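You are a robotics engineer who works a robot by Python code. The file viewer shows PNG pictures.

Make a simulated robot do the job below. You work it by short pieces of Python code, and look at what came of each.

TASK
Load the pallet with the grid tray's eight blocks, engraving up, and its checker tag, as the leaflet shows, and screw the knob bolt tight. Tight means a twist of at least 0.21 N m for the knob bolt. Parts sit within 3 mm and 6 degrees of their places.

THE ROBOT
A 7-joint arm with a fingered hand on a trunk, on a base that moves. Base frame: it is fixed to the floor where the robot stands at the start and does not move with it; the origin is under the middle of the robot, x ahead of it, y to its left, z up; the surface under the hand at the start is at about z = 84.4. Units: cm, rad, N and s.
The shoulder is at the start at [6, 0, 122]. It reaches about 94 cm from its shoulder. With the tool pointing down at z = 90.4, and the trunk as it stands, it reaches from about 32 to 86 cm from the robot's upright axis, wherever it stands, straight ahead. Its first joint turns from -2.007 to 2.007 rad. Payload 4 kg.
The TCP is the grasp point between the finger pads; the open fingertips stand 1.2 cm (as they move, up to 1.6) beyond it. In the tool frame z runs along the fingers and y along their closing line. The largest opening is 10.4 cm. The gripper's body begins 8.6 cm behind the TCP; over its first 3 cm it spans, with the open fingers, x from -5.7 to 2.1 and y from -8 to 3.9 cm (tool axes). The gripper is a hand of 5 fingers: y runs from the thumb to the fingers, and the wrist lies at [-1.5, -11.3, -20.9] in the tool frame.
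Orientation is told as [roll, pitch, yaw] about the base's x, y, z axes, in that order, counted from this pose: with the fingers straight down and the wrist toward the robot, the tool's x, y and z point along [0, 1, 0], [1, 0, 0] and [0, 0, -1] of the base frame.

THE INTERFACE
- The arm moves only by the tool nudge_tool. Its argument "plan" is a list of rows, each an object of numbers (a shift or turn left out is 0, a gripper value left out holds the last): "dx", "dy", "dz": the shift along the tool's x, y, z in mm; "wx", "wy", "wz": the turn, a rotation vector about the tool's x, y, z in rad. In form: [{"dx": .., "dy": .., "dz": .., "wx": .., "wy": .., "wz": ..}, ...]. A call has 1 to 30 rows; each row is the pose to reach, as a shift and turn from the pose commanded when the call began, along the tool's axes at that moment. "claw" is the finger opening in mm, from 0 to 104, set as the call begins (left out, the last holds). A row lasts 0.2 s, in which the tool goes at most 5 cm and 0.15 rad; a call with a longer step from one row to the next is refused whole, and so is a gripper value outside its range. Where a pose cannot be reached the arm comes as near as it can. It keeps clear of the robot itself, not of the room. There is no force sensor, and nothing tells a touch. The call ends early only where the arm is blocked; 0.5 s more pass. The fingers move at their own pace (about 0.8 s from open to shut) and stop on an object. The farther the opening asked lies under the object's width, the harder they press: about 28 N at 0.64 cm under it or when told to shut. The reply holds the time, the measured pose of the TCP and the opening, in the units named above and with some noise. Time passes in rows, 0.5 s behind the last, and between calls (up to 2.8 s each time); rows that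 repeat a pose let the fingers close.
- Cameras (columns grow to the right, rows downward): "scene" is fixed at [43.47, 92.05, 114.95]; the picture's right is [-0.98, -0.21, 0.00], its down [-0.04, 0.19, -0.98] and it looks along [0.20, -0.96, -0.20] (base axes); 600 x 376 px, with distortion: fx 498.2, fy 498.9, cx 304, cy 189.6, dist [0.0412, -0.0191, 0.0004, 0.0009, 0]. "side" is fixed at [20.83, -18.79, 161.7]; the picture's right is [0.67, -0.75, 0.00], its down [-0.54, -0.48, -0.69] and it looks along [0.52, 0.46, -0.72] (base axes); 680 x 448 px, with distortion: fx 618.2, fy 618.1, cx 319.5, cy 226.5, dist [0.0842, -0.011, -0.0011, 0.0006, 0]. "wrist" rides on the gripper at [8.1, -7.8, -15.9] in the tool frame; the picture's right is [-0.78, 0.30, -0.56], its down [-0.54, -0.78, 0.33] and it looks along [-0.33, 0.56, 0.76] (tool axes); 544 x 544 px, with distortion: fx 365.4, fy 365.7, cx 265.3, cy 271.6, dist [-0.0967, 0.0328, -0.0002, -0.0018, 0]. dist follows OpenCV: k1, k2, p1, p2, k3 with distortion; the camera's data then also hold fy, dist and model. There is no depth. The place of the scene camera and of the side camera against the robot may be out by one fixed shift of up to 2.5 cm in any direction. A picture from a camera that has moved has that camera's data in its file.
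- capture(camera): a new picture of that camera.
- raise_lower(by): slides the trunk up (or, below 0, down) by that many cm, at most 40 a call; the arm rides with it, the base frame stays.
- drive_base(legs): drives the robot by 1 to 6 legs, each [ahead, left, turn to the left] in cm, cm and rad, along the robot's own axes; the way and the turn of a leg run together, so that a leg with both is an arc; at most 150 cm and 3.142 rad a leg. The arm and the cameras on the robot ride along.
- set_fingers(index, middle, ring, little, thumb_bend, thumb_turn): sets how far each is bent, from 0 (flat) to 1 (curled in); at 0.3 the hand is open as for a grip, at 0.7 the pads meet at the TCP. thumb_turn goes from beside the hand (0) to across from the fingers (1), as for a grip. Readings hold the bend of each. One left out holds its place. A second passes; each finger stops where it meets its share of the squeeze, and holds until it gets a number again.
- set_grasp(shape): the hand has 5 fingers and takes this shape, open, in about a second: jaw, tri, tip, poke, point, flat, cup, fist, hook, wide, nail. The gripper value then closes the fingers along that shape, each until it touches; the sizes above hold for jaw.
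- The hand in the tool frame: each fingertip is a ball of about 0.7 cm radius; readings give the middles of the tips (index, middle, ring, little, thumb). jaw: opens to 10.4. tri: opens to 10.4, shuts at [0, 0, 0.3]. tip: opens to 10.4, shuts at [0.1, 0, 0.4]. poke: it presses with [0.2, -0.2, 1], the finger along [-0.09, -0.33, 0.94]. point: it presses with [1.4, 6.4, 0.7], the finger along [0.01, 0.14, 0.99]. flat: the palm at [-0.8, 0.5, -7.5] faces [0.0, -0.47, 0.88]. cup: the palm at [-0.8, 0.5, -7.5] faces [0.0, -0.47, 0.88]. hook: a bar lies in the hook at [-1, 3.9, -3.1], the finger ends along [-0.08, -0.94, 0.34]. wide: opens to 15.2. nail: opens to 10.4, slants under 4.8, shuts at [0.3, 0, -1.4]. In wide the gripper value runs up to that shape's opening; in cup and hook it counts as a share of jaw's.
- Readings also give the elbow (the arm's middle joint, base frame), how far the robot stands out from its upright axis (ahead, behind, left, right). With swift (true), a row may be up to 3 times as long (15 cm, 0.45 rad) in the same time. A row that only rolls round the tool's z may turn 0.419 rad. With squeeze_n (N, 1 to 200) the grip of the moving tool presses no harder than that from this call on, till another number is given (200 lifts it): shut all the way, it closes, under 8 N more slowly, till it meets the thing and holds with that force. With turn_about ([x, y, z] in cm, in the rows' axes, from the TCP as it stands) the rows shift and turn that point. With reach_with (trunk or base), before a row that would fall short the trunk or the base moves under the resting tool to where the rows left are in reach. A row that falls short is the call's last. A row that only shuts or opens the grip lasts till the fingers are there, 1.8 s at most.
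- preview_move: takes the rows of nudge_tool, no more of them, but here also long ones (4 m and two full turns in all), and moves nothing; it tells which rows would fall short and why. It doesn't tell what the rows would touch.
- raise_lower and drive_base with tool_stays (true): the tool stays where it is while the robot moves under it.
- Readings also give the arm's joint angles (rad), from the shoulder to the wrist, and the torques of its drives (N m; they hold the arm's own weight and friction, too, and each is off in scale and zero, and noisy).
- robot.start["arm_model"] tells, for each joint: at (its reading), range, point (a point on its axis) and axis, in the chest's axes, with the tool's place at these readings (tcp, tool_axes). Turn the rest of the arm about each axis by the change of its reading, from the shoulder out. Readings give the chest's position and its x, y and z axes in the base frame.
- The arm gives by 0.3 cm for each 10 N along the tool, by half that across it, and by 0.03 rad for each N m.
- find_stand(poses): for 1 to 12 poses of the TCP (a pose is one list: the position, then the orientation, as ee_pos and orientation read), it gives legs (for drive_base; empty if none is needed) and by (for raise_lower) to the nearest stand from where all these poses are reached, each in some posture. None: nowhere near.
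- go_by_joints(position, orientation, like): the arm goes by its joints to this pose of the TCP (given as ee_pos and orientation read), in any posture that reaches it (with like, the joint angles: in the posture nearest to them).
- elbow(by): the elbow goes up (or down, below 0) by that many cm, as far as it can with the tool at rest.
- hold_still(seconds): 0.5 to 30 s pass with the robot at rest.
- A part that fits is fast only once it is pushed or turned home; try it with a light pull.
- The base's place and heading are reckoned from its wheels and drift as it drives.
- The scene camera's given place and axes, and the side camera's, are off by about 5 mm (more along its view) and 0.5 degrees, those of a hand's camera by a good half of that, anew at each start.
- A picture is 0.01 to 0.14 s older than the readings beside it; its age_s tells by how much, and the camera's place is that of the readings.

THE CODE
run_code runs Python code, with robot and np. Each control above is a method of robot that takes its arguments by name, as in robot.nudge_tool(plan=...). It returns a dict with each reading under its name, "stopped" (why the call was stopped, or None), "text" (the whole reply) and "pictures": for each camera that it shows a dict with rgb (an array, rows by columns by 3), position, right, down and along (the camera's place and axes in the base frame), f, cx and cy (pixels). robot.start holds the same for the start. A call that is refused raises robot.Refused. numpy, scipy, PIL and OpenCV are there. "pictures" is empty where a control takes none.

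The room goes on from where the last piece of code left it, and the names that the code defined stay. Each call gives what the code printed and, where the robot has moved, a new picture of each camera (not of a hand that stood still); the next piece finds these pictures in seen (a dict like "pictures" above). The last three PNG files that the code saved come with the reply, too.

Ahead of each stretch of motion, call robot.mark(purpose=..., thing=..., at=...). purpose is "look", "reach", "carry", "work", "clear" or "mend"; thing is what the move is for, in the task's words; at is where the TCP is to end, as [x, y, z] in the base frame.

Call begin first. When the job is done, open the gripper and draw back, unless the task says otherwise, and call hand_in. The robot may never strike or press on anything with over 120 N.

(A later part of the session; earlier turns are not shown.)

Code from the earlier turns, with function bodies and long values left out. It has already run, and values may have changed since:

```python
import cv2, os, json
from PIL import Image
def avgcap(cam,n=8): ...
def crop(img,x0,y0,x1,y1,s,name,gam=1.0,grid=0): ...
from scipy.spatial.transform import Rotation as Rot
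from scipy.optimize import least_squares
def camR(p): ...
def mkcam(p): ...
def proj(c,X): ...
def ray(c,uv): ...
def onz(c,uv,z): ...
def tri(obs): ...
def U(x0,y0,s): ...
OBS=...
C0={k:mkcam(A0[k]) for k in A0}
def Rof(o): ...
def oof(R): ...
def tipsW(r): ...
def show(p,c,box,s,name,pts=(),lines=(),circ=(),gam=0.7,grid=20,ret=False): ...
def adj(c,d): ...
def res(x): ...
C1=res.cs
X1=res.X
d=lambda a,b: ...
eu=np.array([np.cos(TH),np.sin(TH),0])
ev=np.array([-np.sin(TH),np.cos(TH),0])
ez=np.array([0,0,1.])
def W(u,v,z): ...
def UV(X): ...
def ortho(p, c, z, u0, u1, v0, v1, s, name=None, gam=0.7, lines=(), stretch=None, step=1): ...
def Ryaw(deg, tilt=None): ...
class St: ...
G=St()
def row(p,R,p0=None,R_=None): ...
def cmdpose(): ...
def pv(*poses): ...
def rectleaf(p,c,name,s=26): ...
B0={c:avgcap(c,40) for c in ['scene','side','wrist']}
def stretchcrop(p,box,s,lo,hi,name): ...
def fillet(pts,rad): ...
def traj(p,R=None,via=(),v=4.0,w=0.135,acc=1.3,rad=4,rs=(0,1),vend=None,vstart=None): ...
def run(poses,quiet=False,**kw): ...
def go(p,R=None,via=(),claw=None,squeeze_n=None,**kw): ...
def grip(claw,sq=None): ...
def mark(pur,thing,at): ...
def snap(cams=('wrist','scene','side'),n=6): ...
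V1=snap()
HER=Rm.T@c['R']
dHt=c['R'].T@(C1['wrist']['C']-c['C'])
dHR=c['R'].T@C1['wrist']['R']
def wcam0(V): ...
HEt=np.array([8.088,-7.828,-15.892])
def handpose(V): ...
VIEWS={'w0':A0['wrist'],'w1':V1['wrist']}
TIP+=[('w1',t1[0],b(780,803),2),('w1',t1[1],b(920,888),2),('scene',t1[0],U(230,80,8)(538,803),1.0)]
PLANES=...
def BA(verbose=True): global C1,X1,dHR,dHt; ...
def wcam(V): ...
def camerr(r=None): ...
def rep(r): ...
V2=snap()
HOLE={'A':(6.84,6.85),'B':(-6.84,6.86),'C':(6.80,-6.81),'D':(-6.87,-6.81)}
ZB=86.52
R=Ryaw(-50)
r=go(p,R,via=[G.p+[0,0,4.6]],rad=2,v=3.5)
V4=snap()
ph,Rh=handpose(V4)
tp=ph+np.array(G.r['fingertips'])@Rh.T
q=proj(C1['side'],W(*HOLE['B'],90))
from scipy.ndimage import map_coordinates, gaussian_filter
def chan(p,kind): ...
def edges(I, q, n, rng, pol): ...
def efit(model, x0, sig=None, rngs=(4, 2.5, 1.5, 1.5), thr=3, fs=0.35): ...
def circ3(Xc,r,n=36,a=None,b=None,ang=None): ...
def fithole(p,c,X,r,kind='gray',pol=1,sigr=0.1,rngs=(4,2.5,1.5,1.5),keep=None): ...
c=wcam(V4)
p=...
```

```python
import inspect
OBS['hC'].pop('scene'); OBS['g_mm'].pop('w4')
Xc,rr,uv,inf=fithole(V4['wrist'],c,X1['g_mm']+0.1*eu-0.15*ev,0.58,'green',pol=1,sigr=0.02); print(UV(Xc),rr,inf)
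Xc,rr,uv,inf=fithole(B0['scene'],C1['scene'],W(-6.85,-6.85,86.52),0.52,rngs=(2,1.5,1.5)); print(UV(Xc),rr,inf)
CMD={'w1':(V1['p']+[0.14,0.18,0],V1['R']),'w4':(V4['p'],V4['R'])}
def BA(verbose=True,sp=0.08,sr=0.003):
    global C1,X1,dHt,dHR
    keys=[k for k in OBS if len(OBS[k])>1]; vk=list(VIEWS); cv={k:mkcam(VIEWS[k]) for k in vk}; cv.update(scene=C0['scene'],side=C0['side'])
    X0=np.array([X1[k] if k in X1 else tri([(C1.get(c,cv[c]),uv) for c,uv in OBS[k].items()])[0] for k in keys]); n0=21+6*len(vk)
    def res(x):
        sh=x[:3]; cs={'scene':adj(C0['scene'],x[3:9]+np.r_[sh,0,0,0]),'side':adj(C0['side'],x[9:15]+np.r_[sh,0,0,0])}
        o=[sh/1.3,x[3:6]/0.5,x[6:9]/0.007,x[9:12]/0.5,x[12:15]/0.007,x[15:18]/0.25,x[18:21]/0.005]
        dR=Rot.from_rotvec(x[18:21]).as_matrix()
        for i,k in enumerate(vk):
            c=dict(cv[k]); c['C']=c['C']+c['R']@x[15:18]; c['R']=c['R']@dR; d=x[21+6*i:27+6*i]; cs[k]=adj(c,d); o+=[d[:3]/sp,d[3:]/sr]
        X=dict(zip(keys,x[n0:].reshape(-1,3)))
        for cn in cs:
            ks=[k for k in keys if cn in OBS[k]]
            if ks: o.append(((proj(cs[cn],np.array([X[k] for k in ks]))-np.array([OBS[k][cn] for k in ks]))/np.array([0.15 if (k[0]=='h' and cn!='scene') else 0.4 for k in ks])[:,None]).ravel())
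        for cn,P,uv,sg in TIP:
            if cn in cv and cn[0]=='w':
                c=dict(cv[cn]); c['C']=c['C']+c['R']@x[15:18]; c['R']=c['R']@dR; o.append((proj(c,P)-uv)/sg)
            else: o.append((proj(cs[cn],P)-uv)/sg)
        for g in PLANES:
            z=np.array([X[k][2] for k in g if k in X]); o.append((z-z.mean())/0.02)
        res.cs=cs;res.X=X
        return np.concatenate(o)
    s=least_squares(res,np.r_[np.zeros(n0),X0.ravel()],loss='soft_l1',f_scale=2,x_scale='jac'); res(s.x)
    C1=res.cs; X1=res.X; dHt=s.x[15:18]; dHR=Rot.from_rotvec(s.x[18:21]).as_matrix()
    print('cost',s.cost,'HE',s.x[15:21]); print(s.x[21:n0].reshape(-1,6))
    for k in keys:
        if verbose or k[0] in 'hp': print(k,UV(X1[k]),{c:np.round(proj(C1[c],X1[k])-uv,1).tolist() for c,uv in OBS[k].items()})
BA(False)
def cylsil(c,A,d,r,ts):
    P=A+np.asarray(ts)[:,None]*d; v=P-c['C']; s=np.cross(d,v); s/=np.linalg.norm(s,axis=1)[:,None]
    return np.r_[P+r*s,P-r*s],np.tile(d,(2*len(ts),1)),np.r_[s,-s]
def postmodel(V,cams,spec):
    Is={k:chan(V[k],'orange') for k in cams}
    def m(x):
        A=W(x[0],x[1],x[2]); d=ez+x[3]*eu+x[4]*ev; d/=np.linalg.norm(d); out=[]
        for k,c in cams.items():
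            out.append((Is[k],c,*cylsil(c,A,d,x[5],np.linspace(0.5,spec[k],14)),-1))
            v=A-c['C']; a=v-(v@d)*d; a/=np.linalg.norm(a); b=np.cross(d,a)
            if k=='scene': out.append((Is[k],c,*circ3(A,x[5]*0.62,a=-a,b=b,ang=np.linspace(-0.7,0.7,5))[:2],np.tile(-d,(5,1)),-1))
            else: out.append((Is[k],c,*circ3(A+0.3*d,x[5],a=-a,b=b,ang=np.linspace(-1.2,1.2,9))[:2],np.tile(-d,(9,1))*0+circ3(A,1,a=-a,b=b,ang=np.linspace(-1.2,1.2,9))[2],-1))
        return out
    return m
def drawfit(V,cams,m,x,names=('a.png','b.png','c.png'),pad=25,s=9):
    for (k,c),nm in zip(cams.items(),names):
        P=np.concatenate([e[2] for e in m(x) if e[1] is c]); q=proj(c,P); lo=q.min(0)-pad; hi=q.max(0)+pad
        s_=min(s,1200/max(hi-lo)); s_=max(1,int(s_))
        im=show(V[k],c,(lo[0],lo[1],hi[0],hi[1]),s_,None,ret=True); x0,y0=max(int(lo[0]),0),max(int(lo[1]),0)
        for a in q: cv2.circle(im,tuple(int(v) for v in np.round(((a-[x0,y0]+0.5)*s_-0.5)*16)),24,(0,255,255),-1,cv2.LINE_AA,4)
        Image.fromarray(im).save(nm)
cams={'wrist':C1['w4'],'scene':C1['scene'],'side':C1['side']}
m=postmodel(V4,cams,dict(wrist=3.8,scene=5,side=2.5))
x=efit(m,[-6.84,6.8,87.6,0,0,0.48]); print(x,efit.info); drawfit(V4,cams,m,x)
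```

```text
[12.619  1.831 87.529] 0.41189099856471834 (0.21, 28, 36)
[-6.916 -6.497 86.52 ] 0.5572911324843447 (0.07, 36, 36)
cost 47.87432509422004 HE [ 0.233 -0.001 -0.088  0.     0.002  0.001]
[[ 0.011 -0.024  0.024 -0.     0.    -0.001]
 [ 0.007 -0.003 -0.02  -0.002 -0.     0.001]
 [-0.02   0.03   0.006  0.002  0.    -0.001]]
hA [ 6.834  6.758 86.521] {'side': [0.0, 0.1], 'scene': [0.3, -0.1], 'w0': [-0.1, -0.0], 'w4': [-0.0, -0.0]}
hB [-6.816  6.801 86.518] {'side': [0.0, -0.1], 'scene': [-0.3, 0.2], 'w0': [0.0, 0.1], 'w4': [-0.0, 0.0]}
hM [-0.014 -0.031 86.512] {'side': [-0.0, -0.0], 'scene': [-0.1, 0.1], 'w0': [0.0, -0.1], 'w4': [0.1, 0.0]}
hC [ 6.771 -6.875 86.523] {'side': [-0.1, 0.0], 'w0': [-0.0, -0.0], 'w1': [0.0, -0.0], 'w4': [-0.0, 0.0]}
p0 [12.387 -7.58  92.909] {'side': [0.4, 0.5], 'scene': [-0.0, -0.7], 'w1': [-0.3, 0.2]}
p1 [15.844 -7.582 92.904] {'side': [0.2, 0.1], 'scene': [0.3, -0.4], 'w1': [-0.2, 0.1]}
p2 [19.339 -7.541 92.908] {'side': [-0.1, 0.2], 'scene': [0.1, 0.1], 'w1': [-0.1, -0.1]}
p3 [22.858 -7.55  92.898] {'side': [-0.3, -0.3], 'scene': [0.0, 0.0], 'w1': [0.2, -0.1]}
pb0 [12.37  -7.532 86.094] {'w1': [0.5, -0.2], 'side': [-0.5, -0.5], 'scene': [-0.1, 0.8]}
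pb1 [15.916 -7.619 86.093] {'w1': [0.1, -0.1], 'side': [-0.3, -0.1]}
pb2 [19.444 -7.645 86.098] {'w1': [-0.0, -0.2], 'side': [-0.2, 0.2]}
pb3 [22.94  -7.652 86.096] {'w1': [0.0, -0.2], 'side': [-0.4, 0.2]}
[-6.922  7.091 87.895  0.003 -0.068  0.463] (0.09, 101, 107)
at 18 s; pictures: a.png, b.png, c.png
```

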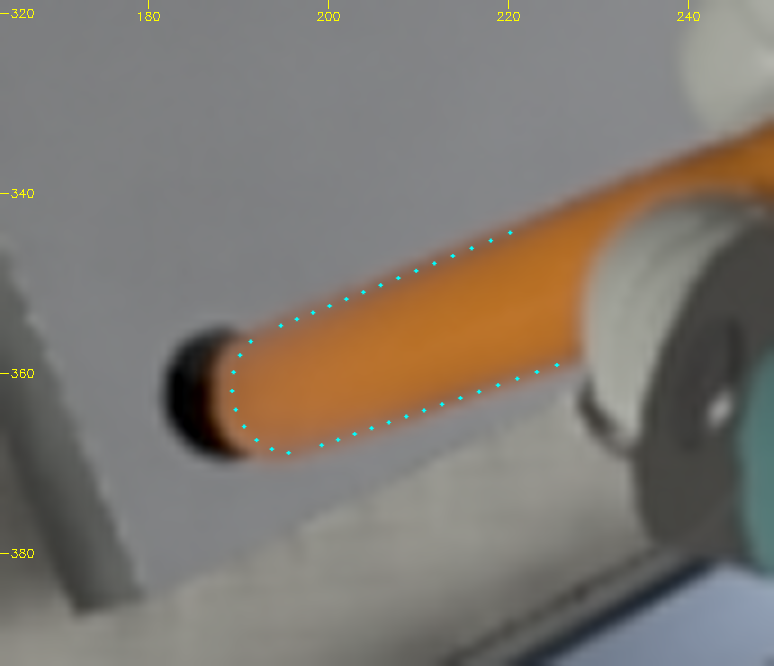

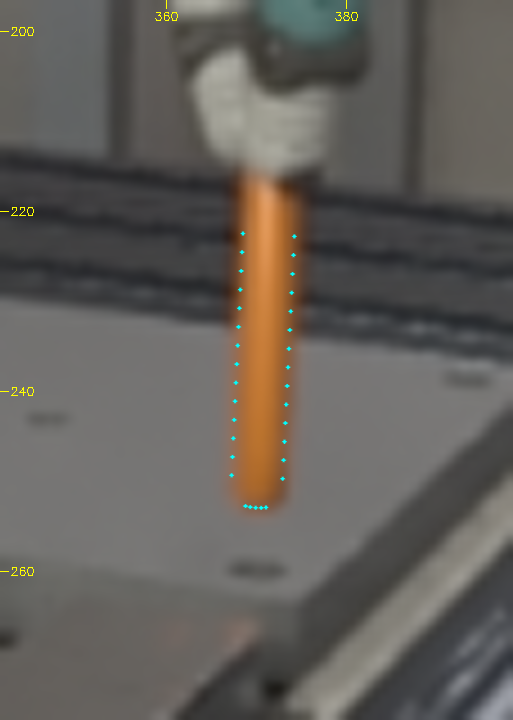

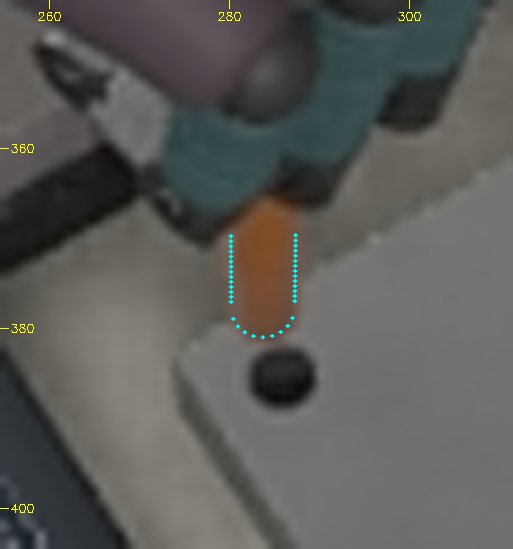

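```python
a=U(150,280,8); c=C1['w4']
for z in (95.9,96.0,96.1): print(UV(onz(c,a(926,459),z)))
print('tool',UV(handpose(V4)[0]))
def postmodel(V,cams,spec,kind='rgb',top=None,Lp=8.2):
    Is={k:chan(V[k],kind) for k in cams}
    def m(x):
        A=W(x[0],x[1],x[2]); d=ez+x[3]*eu+x[4]*ev; d/=np.linalg.norm(d); out=[]
        for k,c in cams.items():
            out.append((Is[k],c,*cylsil(c,A,d,x[5],np.linspace(0.5,spec[k],14)),-1))
            v=A-c['C']; a=v-(v@d)*d; a/=np.linalg.norm(a); b=np.cross(d,a)
            if k=='scene': out.append((Is[k],c,*circ3(A,x[5]*0.6,a=-a,b=b,ang=np.linspace(-0.7,0.7,5))[:2],np.tile(-d,(5,1)),-1))
            else: out.append((Is[k],c,*circ3(A+x[6]*d,x[5],a=-a,b=b,ang=np.linspace(-1.2,1.2,9)),-1))
            if k=='wrist' and top:
                B=A+(x[7]-x[6])*d; v=B-c['C']; a=v-(v@d)*d; a/=np.linalg.norm(a); b=np.cross(d,a)
                out.append((Is[k],c,*circ3(B,x[5],a=a,b=b,ang=np.array([-1.6,-1.45,-1.3,1.3,1.45,1.6])),-1))
                out.append((Is[k],c,*circ3(A+x[7]*d,x[5]*0.6,a=a,b=b,ang=np.linspace(-0.6,0.6,5)),-1))
        return out
    return m
m=postmodel(V4,cams,dict(wrist=3.8,scene=5,side=2.5),top=True)
x=efit(m,[-6.9,7.0,87.8,0,-0.05,0.49,0.3,8.2],sig=[1,1,1,1,1,.05,.1,.5],rngs=(2.5,1.5,1.5),thr=2); print(x,efit.info); drawfit(V4,cams,m,x)
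m=postmodel(V4,cams,dict(wrist=3.8,scene=5,side=2.5),top=False)
x2=efit(m,[-6.9,7.0,87.8,0,-0.05,0.49,0.3,8.2],sig=[1,1,1,1,1,.05,.1,.5],rngs=(2.5,1.5,1.5),thr=2); print(x2,efit.info)
```

```text
[-6.95   6.596 95.9  ]
[-6.943  6.67  96.   ]
[-6.936  6.743 96.1  ]
tool [-6.78   6.618 95.13 ]
[-6.914  7.145 87.811 -0.    -0.124  0.494  0.214  7.688] (0.12, 108, 118)
[-6.916  7.123 87.827  0.001 -0.11   0.493  0.159  8.2  ] (0.13, 99, 107)
at 18 s; pictures: a.png, b.png, c.png
```

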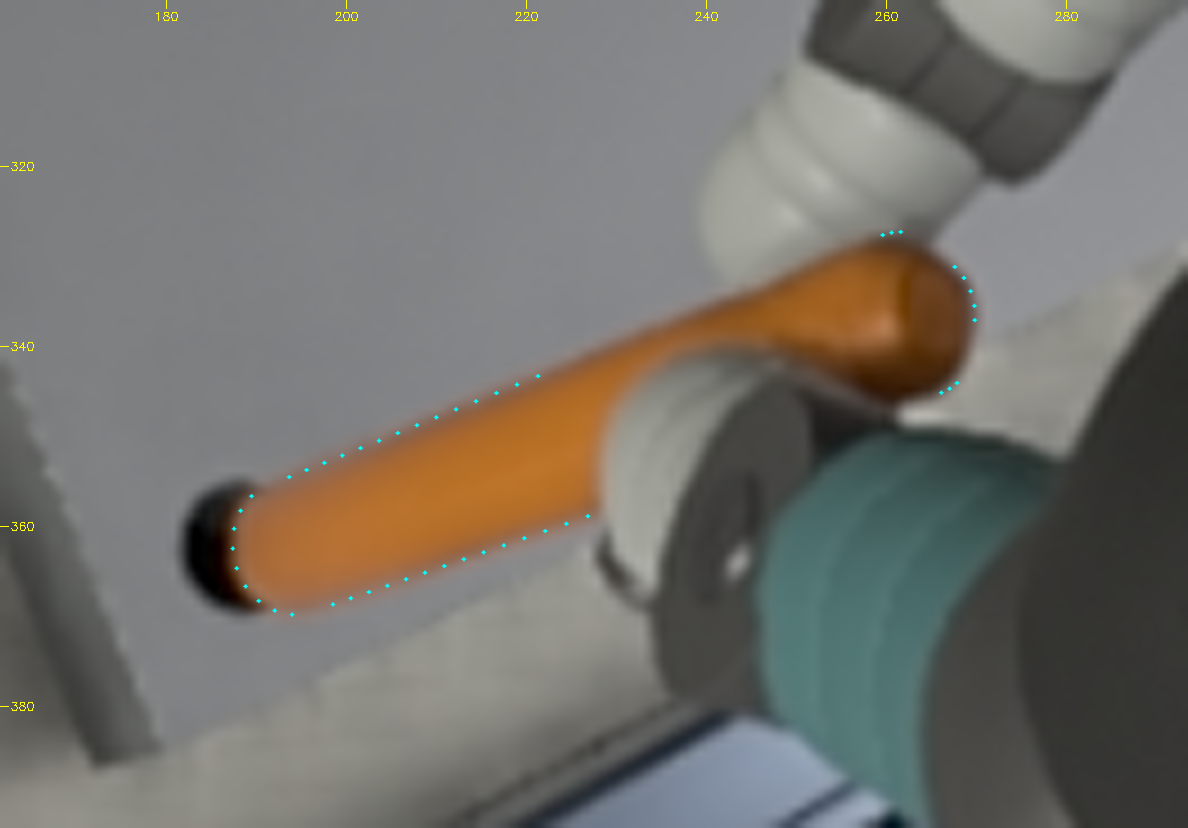

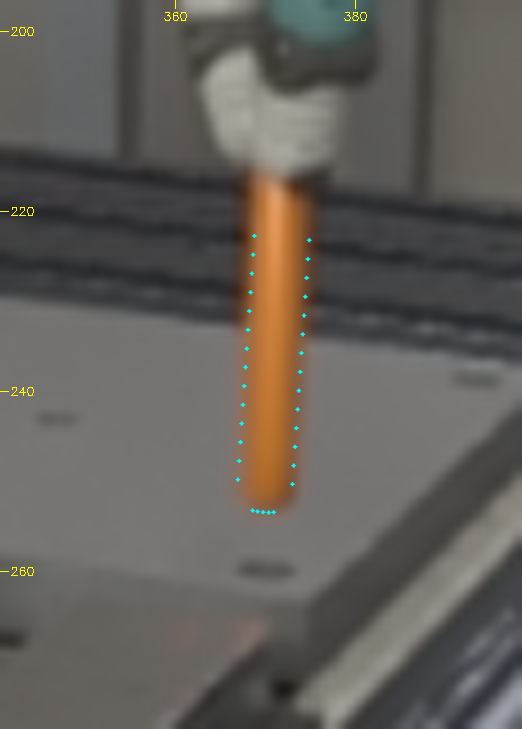

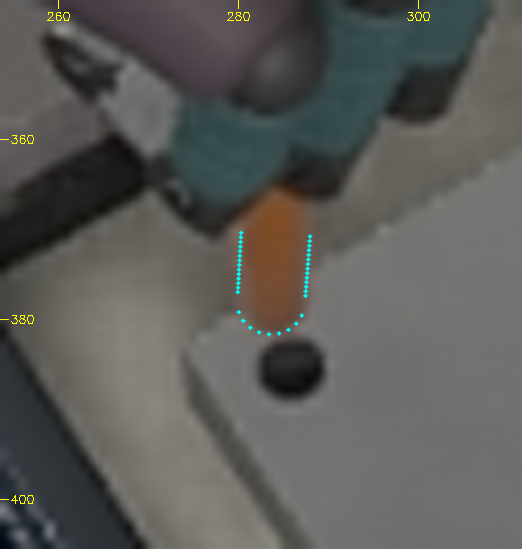

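```python
def rot_to(a,b):
    a=a/np.linalg.norm(a); b=b/np.linalg.norm(b); v=np.cross(a,b); s=np.linalg.norm(v)
    return np.eye(3) if s<1e-9 else Rot.from_rotvec(v/s*np.arctan2(s,a@b)).as_matrix()
def rigid(Pn,Pt,dR):
    return Pt+dR@(G.p-Pn),dR@G.R
HOLE={k:UV(X1['h'+k])[:2] for k in 'ABC'}; HOLE['D']=HOLE['B']+HOLE['C']-HOLE['A']; print(HOLE)
def pnp(V,ks=('hA','hM','hC','hB'),extra=(),sp=0.08,sr=0.003,verbose=True):
    c=wcam(V); obs=list(extra)
    for k in ks:
        X=X1[k] if k in X1 else W(*HOLE[k[1]],ZB)
        Xc,rr,uv,inf=fithole(V['wrist'],c,X,0.39 if k=='hM' else 0.51,sigr=0.02)
        if inf[1]>=30 and inf[0]<0.2: obs.append((X,uv))
        if verbose: print(k,UV(Xc)-UV(X),round(rr,2),inf)
    def res(d):
        cc=adj(c,d); return np.concatenate([d[:3]/sp,d[3:]/sr]+[(proj(cc,X)-uv)/0.2 for X,uv in obs])
    s=least_squares(res,np.zeros(6),loss='soft_l1',f_scale=2,x_scale='jac'); 
    if verbose: print('pnp',s.x,s.cost)
    return adj(c,s.x)
Pn=W(-6.915,7.12,87.82); dn=W(-6.94,6.67,96.0)-Pn
p,R=rigid(Pn,W(*HOLE['B'],86.8),rot_to(dn,ez))
r=go(p,R,v=1.0); print(r['fingertips'])
V5=snap(); c=pnp(V5,('hA','hM','hC'))
cams={'wrist':c,'scene':C1['scene'],'side':C1['side']}
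m=postmodel(V5,cams,dict(wrist=3.8,scene=5,side=2.0),top=False)
x=efit(m,[*HOLE['B'],86.8,0,0,0.495,0.2,8.2],sig=[1,1,1,1,.01,.02,.03,.5],rngs=(2.5,1.5,1.5),thr=2); print(x,efit.info); drawfit(V5,cams,m,x,pad=40)
```

```text
{'A': array([6.834, 6.758]), 'B': array([-6.816,  6.801]), 'C': array([ 6.771, -6.875]), 'D': array([-6.879, -6.832])}
t 18.6 cmd [-6.718  6.947 94.183] err(uvz) [-0.013 -0.121 -0.06 ] rot [-0.002 -0.005  0.002] w 0.63 
[[0.23, 0.89, 0.39], [-0.88, -0.2, -5.9], [-2.52, -0.47, -6.48], [-3.64, -0.56, -7.09], [0.16, -1.01, 0.14]]
hA [ 0.011 -0.022  0.   ] 0.51 (0.04, 36, 36)
hM [-0.002 -0.029  0.   ] 0.39 (0.02, 36, 36)
hC [ 0.012 -0.075  0.   ] 0.51 (0.09, 36, 36)
pnp [ 0.003 -0.028 -0.018  0.001  0.     0.001] 0.3383192875594432
[-6.836  6.735 86.422  0.009 -0.01   0.498  0.203  8.2  ] (0.12, 105, 107)
at 19 s; pictures: scene, wrist, side, a.png, b.png, c.png
```

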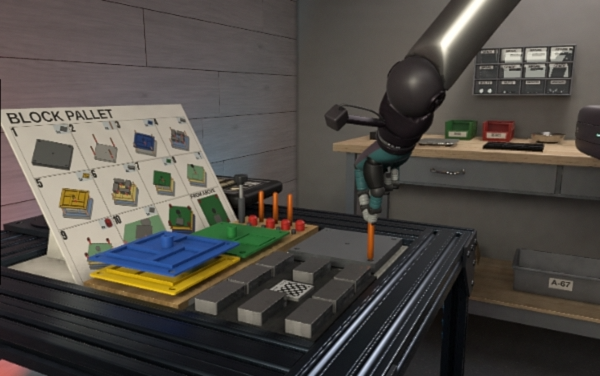

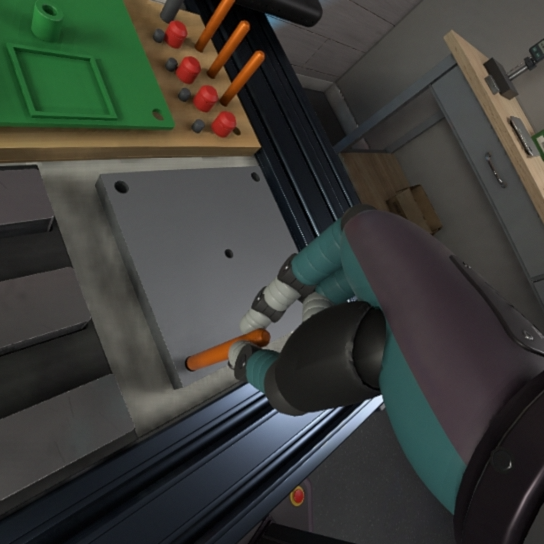

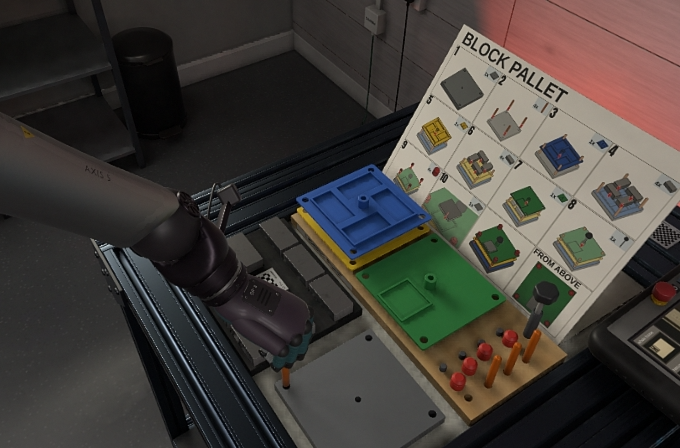

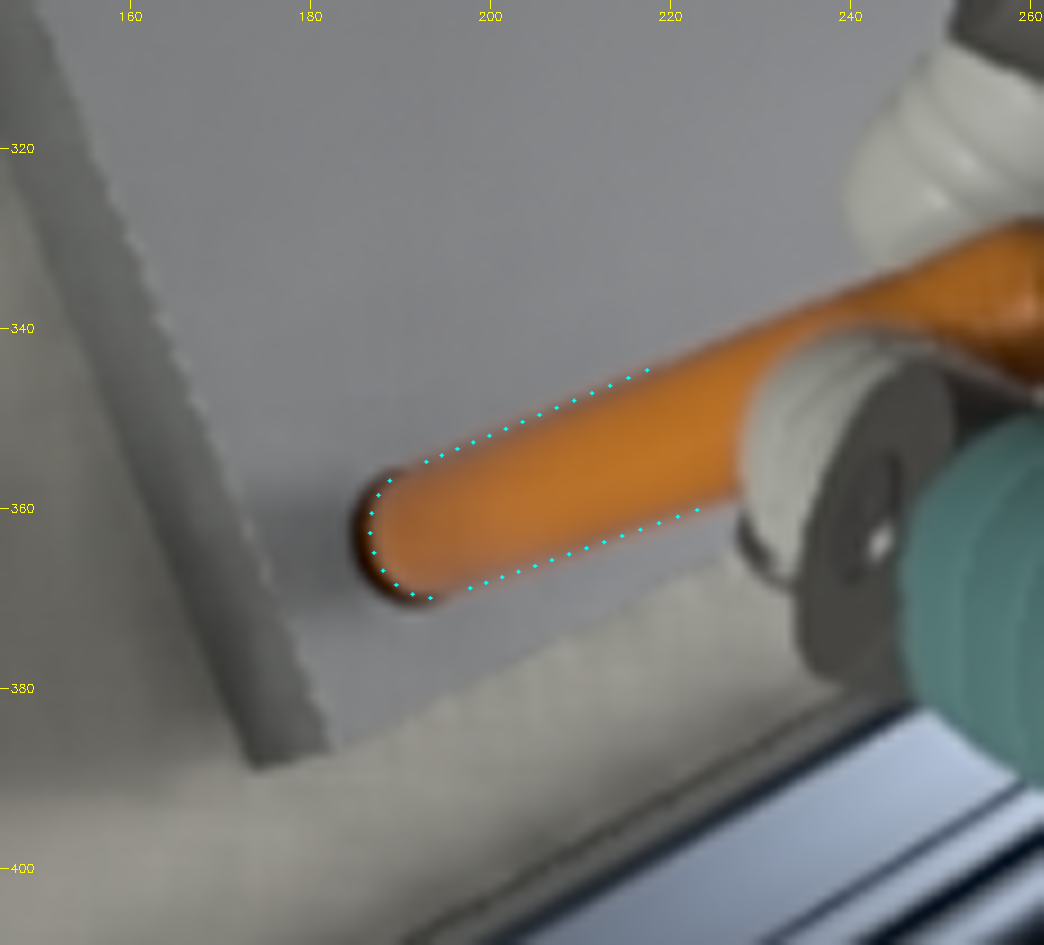

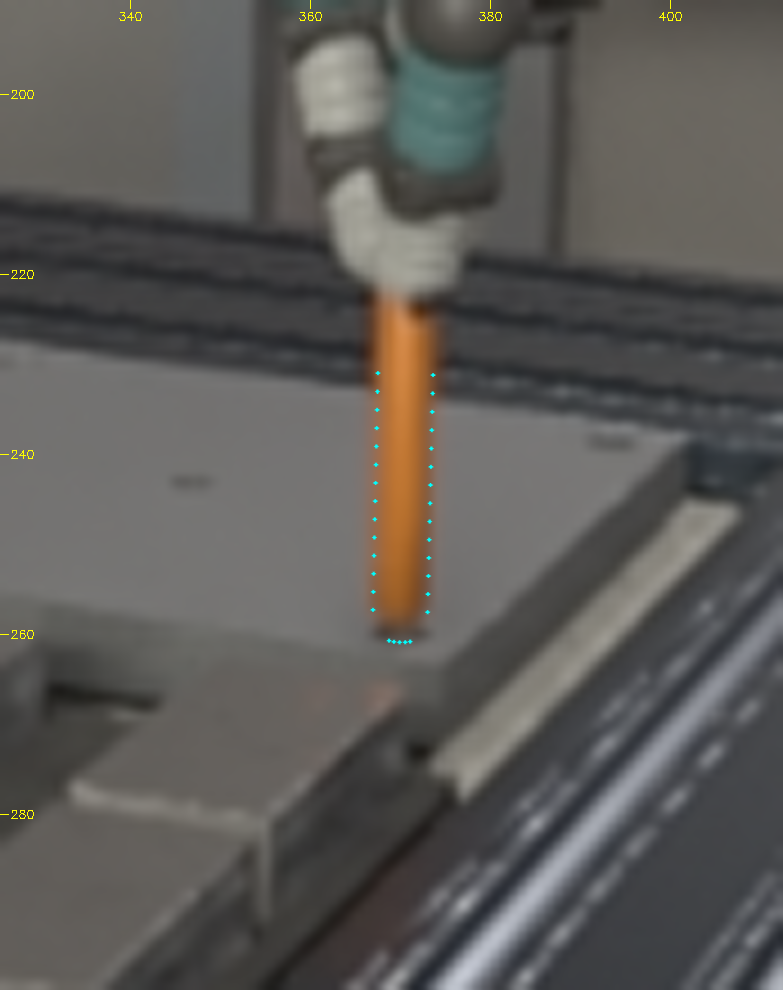

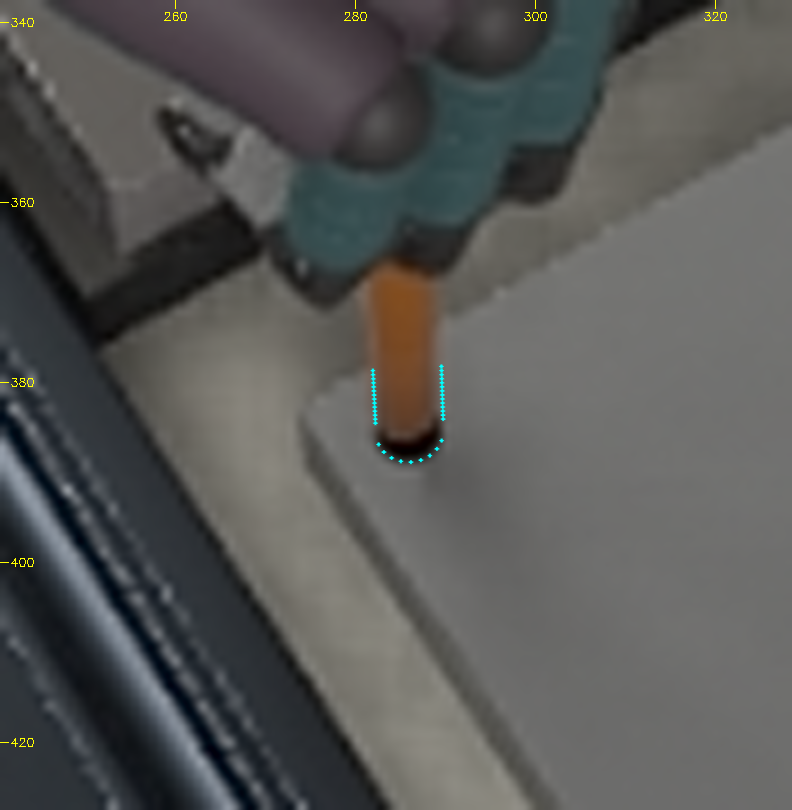

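```python
def fk(q,r=None):
    am=robot.start['arm_model']; pts=np.array(am['point'],float); ax=np.array(am['axis'],float); ax/=np.linalg.norm(ax,axis=1)[:,None]
    Rr=np.eye(3); t=np.zeros(3); Pj=[];Aj=[]
    for i in range(7):
        Pj.append(Rr@pts[i]+t); Aj.append(Rr@ax[i])
        Ri=Rot.from_rotvec(ax[i]*(q[i]-am['at'][i])).as_matrix(); t=Rr@(pts[i]-Ri@pts[i])+t; Rr=Rr@Ri
    return Rr@np.array(am['tcp'])+t,Rr@np.array(am['tool_axes']).T,np.array(Pj),np.array(Aj)
def jac(q):
    p,R,Pj,Aj=fk(q); return np.r_[np.cross(Aj,(p-Pj)/100).T,Aj.T]
def force(r,r0):
    J=jac(r['joint angles']); dt=np.array(r['joint torques'])-r0['joint torques']
    return np.linalg.lstsq(J[:3].T,dt,rcond=None)[0],dt
r0=G.r
mark('work','post',G.p-[0,0,2.0])
r=go(G.p-[0,0,1.7],v=0.6); print(r['fingertips'],force(r,r0))
V6=snap(); c=pnp(V6,('hA','hM','hC'))
show(V6['wrist'],c,(150,280,300,420),8,'a.png')
show(V6['scene'],C1['scene'],(340,190,400,280),12,'b.png')
```

```text
t 19.7 cmd [-6.718  6.947 92.483] err(uvz) [ 0.061 -0.114  0.008] rot [-0.001 -0.004  0.005] w 0.63 
[[0.23, 0.89, 0.39], [-0.88, -0.2, -5.9], [-2.52, -0.47, -6.48], [-3.64, -0.56, -7.09], [0.16, -1.01, 0.14]] (array([-0.574, -0.306,  0.909]), array([ 0.21, -0.3 , -0.09,  0.36,  0.02, -0.06,  0.  ]))
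hA [ 0.099 -0.025  0.   ] 0.52 (0.1, 36, 36)
hM [ 0.071 -0.069  0.   ] 0.39 (0.05, 36, 36)
hC [ 0.124 -0.113  0.   ] 0.5 (0.05, 36, 36)
pnp [-0.018 -0.033 -0.063  0.001  0.001 -0.001] 0.7367288959608924
at 20 s; pictures: scene, wrist, side, a.png, b.png
```

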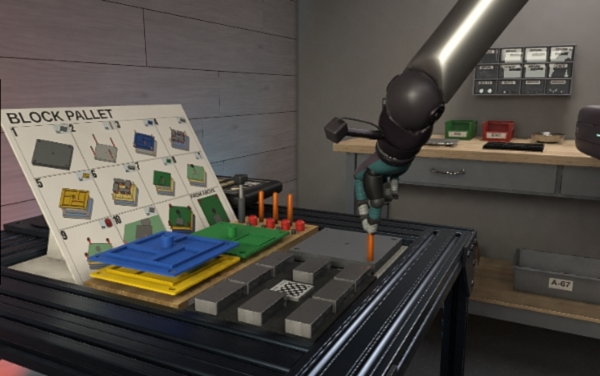

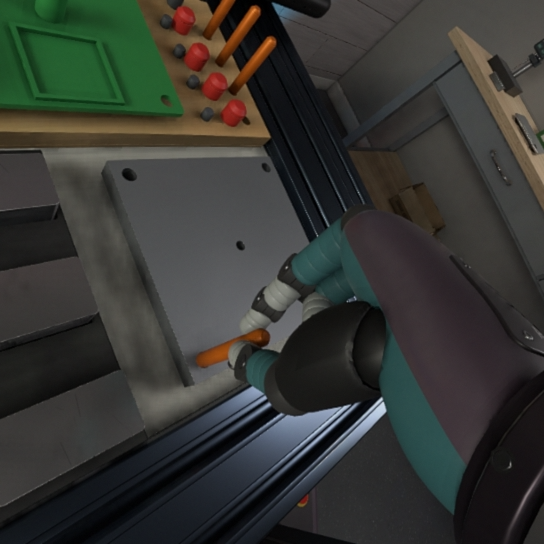

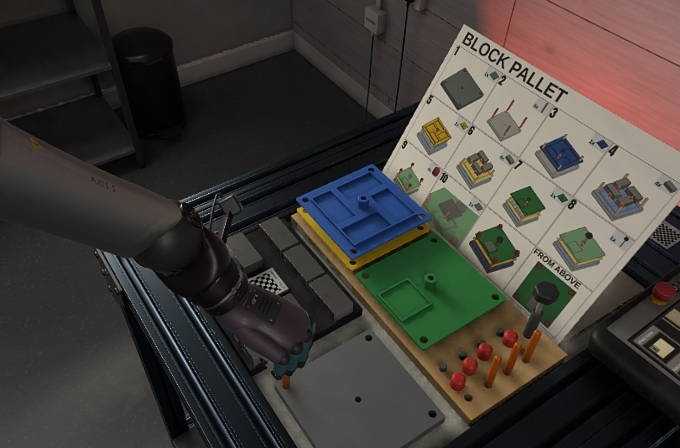

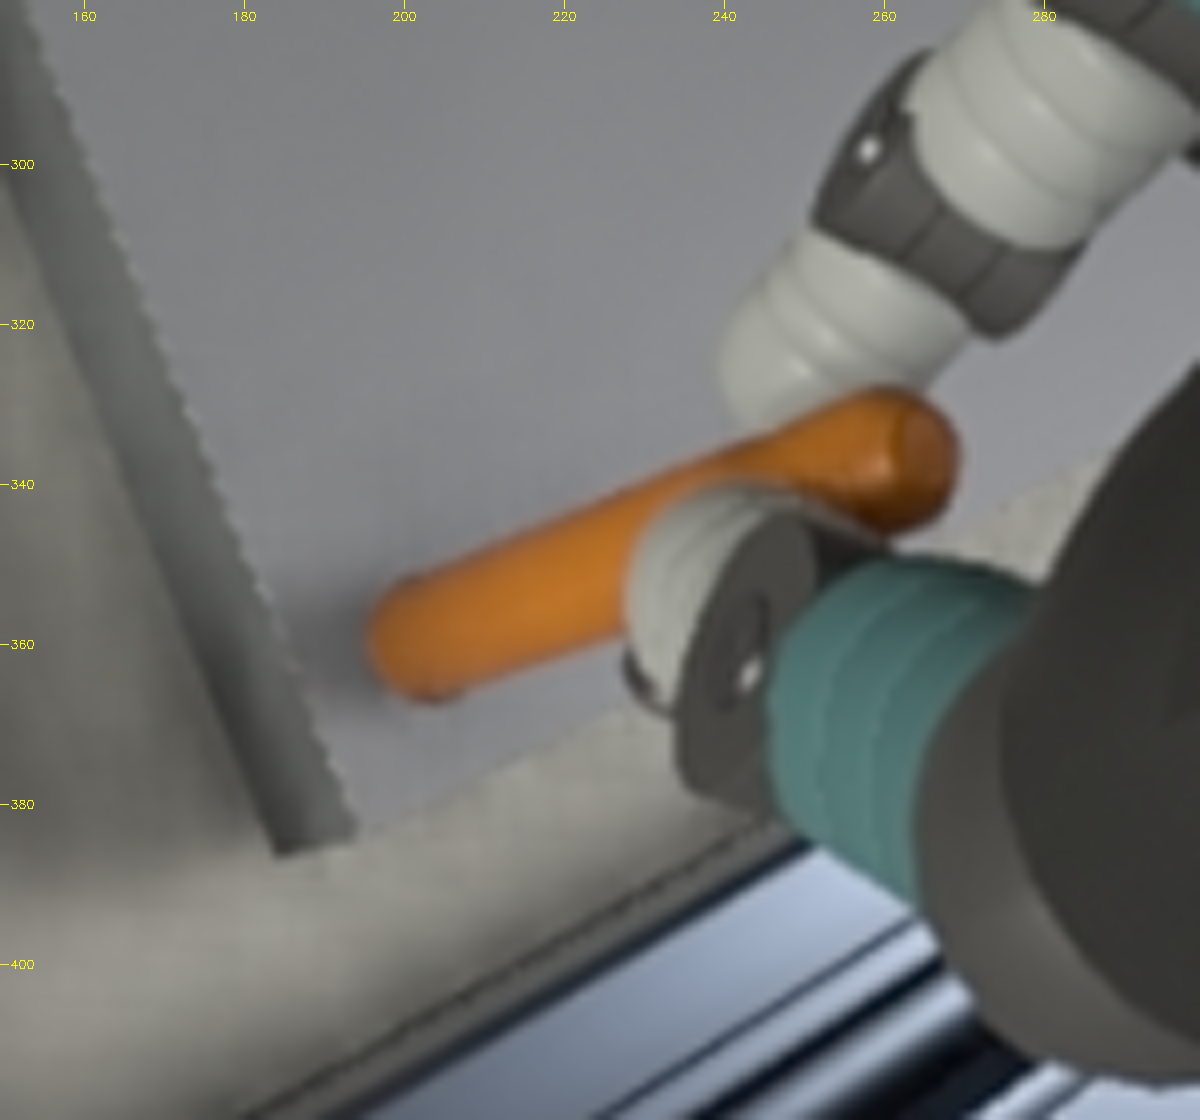

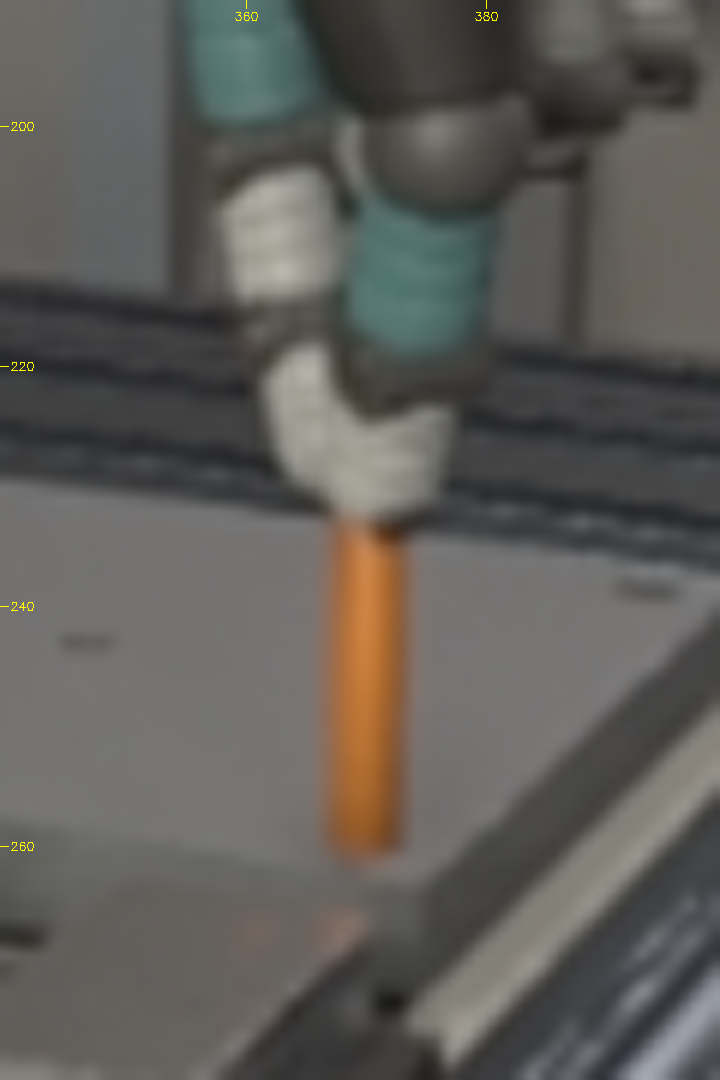

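```python
r0=G.r
r=go(G.p-[0,0,0.5],v=0.3); print(r['fingertips'],force(r,r0))
V7=snap(); c=pnp(V7,('hA','hM','hC'))
show(V7['wrist'],c,(150,280,300,420),8,'a.png')
```

```text
t 20.4 cmd [-6.718  6.947 91.983] err(uvz) [ 0.116 -0.222  0.167] rot [-0.    -0.005  0.004] w 0.63 
[[0.18, 0.75, 0.42], [-0.88, -0.2, -5.9], [-2.52, -0.47, -6.48], [-3.64, -0.56, -7.09], [0.16, -1.01, 0.14]] (array([ 1.325, -0.884, -4.77 ]), array([ 0.64,  1.63,  0.48,  0.41,  0.19, -0.27, -0.03]))
hA [ 0.107 -0.095  0.   ] 0.51 (0.05, 36, 36)
hM [ 0.101 -0.103  0.   ] 0.4 (0.04, 36, 36)
hC [ 0.107 -0.11   0.   ] 0.49 (0.03, 36, 36)
pnp [-0.04   0.08  -0.009  0.001  0.001 -0.   ] 0.8447039627399766
at 20 s; pictures: scene, wrist, side, a.png
```

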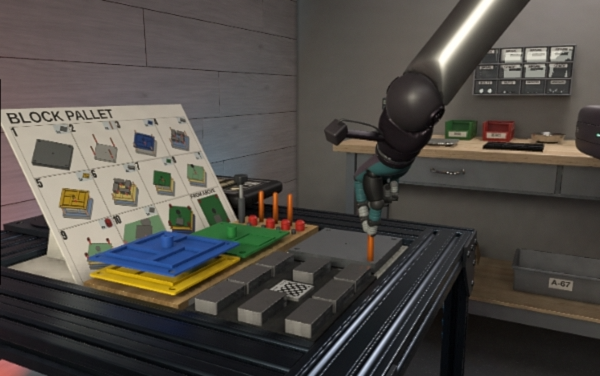

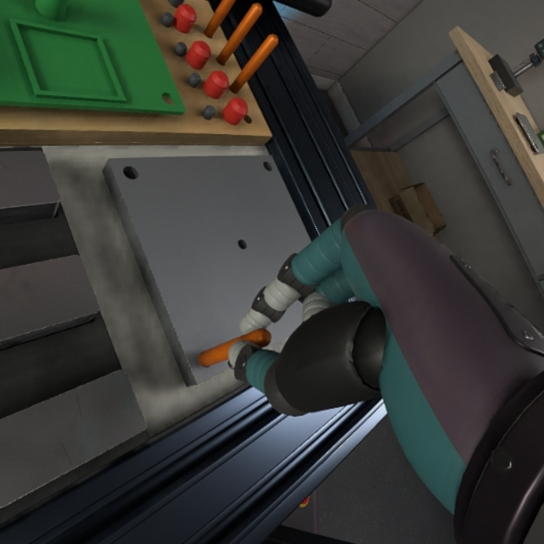

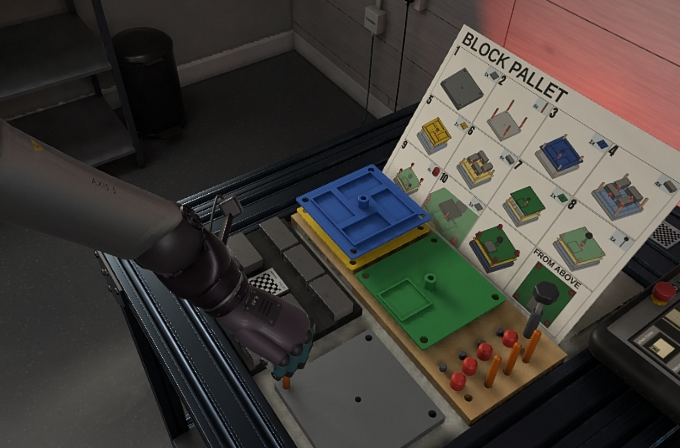

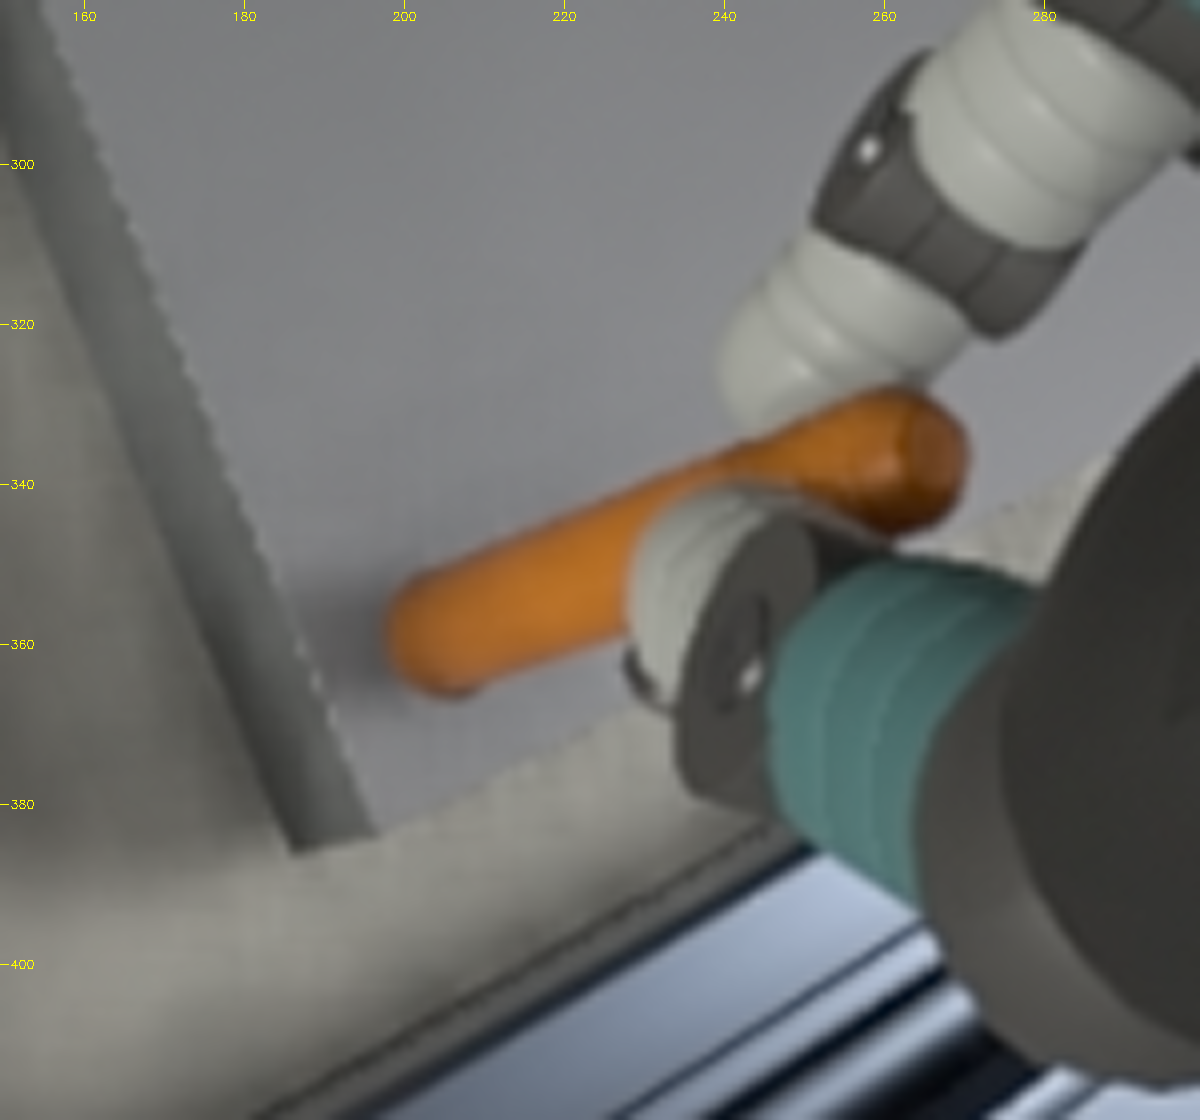

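```python
def true_hand(c):
    Rh=c['R']@dHR.T@HER.T; Cn=c['C']-c['R']@dHR.T@dHt; return Cn-Rh@HEt,Rh
def toptrack(V,c,uv0):
    # height of a post's top from its picture place, with the post over hole (u,v)
    pass
c7=c; c6=pnp(V6,('hA','hM','hC'),verbose=False)
r=go(G.p-[0,0,0.3],v=0.3); print(r['fingertips'],force(r,r0))
V8=snap(); c8=pnp(V8,('hA','hM','hC'))
for c in (c6,c7,c8): print(UV(true_hand(c)[0]))
ims=[show(V['wrist'],c,(235,315,285,360),12,None,ret=True,grid=10) for V,c in ((V6,c6),(V7,c7),(V8,c8))]
Image.fromarray(np.hstack(ims)).save('a.png')
```

```text
t 20.8 cmd [-6.718  6.947 91.683] err(uvz) [ 0.076 -0.21   0.302] rot [-0.    -0.007  0.005] w 0.68 
[[0.18, 0.75, 0.42], [-0.88, -0.2, -5.9], [-2.52, -0.47, -6.48], [-3.64, -0.56, -7.09], [0.16, -1.01, 0.14]] (array([ 1.703, -1.083, -9.319]), array([ 0.66,  3.29,  1.28,  0.9 ,  0.46, -0.51, -0.04]))
hA [ 0.008 -0.035  0.   ] 0.51 (0.04, 36, 36)
hM [ 0.034 -0.014  0.   ] 0.4 (0.03, 36, 36)
hC [0.031 0.006 0.   ] 0.5 (0.04, 36, 36)
pnp [-0.002  0.069  0.049  0.     0.    -0.001] 0.8787824946490801
[-6.695  6.817 92.413]
[-6.683  6.801 92.136]
[-6.679  6.805 92.034]
at 21 s; pictures: scene, wrist, side, a.png
```

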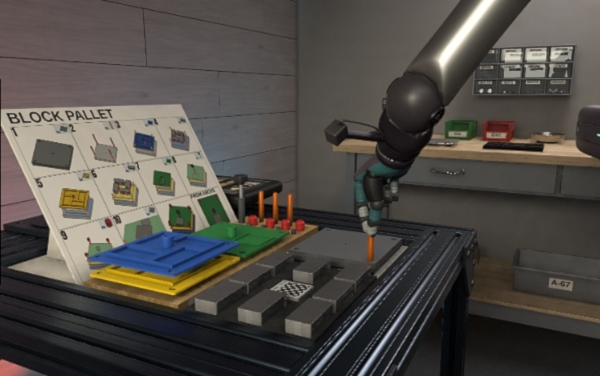

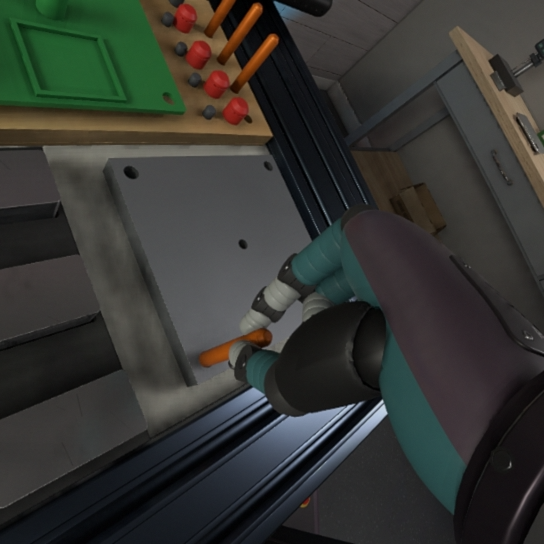

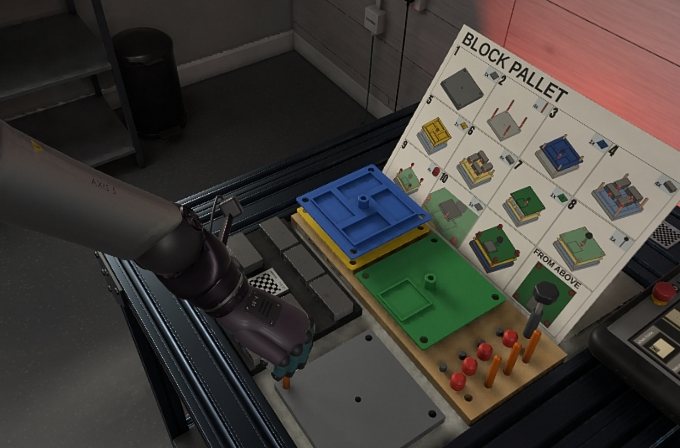

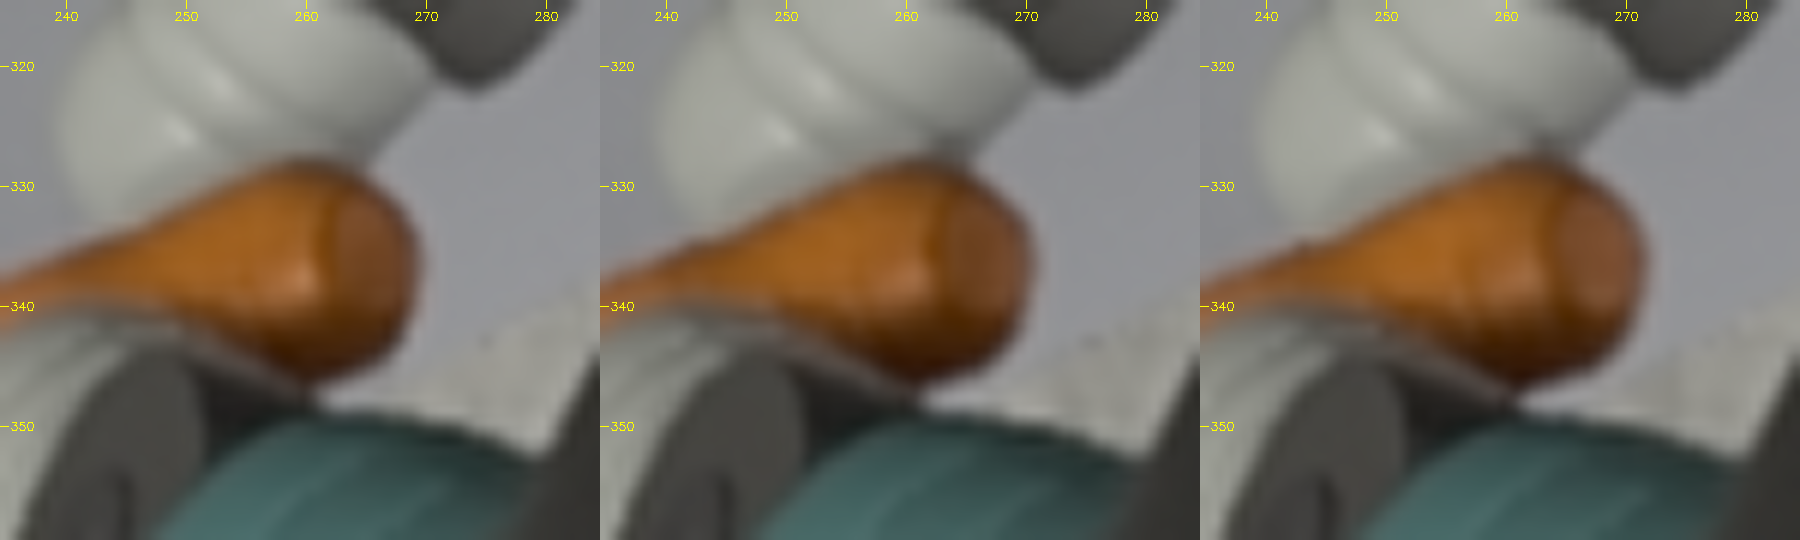

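```python
POST={i:0.85*UV(X1[f'p{i}'])[:2]+0.15*UV(X1[f'pb{i}'])[:2] for i in range(4)}
def reach_post(i):
    R=Ryaw(-50); p=W(*POST[i],92.05)-R@np.array([0.1,-0.05,0])-0.07*eu+0.1*ev
    mark('clear','post',G.p+[0,0,3])
    grip(20)
    mark('reach','post',p)
    go(p,R,via=[np.r_[G.p[:2],97.2],np.r_[p[:2],97.2]],rad=2.2)
    V=snap(); c=wcam(V); ph,Rh=handpose(V); tp=ph+np.array(G.r['fingertips'])@Rh.T
    print('post in tool',Rh.T@(W(*POST[i],91.7)-ph),G.r['fingertips'])
    show(V['wrist'],c,(180,260,320,390),8,'a.png',circ=[(t,0.7) for t in tp[[0,4]]],pts=[X1[f'p{j}'] for j in range(4)])
    return V
V=reach_post(1)
show(V['scene'],C1['scene'],(340,200,400,280),12,'b.png',lines=[[W(*HOLE['B'],86.5),W(*HOLE['B'],93.1)]])
show(V['side'],C1['side'],(260,345,310,400),14,'c.png',lines=[[W(*HOLE['B'],86.5),W(*HOLE['B'],93.1)]])
```

```text
t 22.2 cmd [-6.718  6.947 91.683] err(uvz) [ 0.007 -0.014 -0.034] rot [-0.001 -0.006  0.005] w 2.28 
t 25.3 cmd [15.74 -7.59 92.05] err(uvz) [ 0.124 -0.028  0.068] rot [-0.001 -0.001  0.003] w 2.28 
post in tool [ 0.012 -0.031  0.418] [[0.01, 1.69, 0.39], [-0.85, -0.32, -4.85], [-2.49, -0.77, -5.55], [-3.74, -0.79, -6.13], [0.04, -1.76, 0.32]]
at 25 s; pictures: scene, wrist, side, a.png, b.png, c.png
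```

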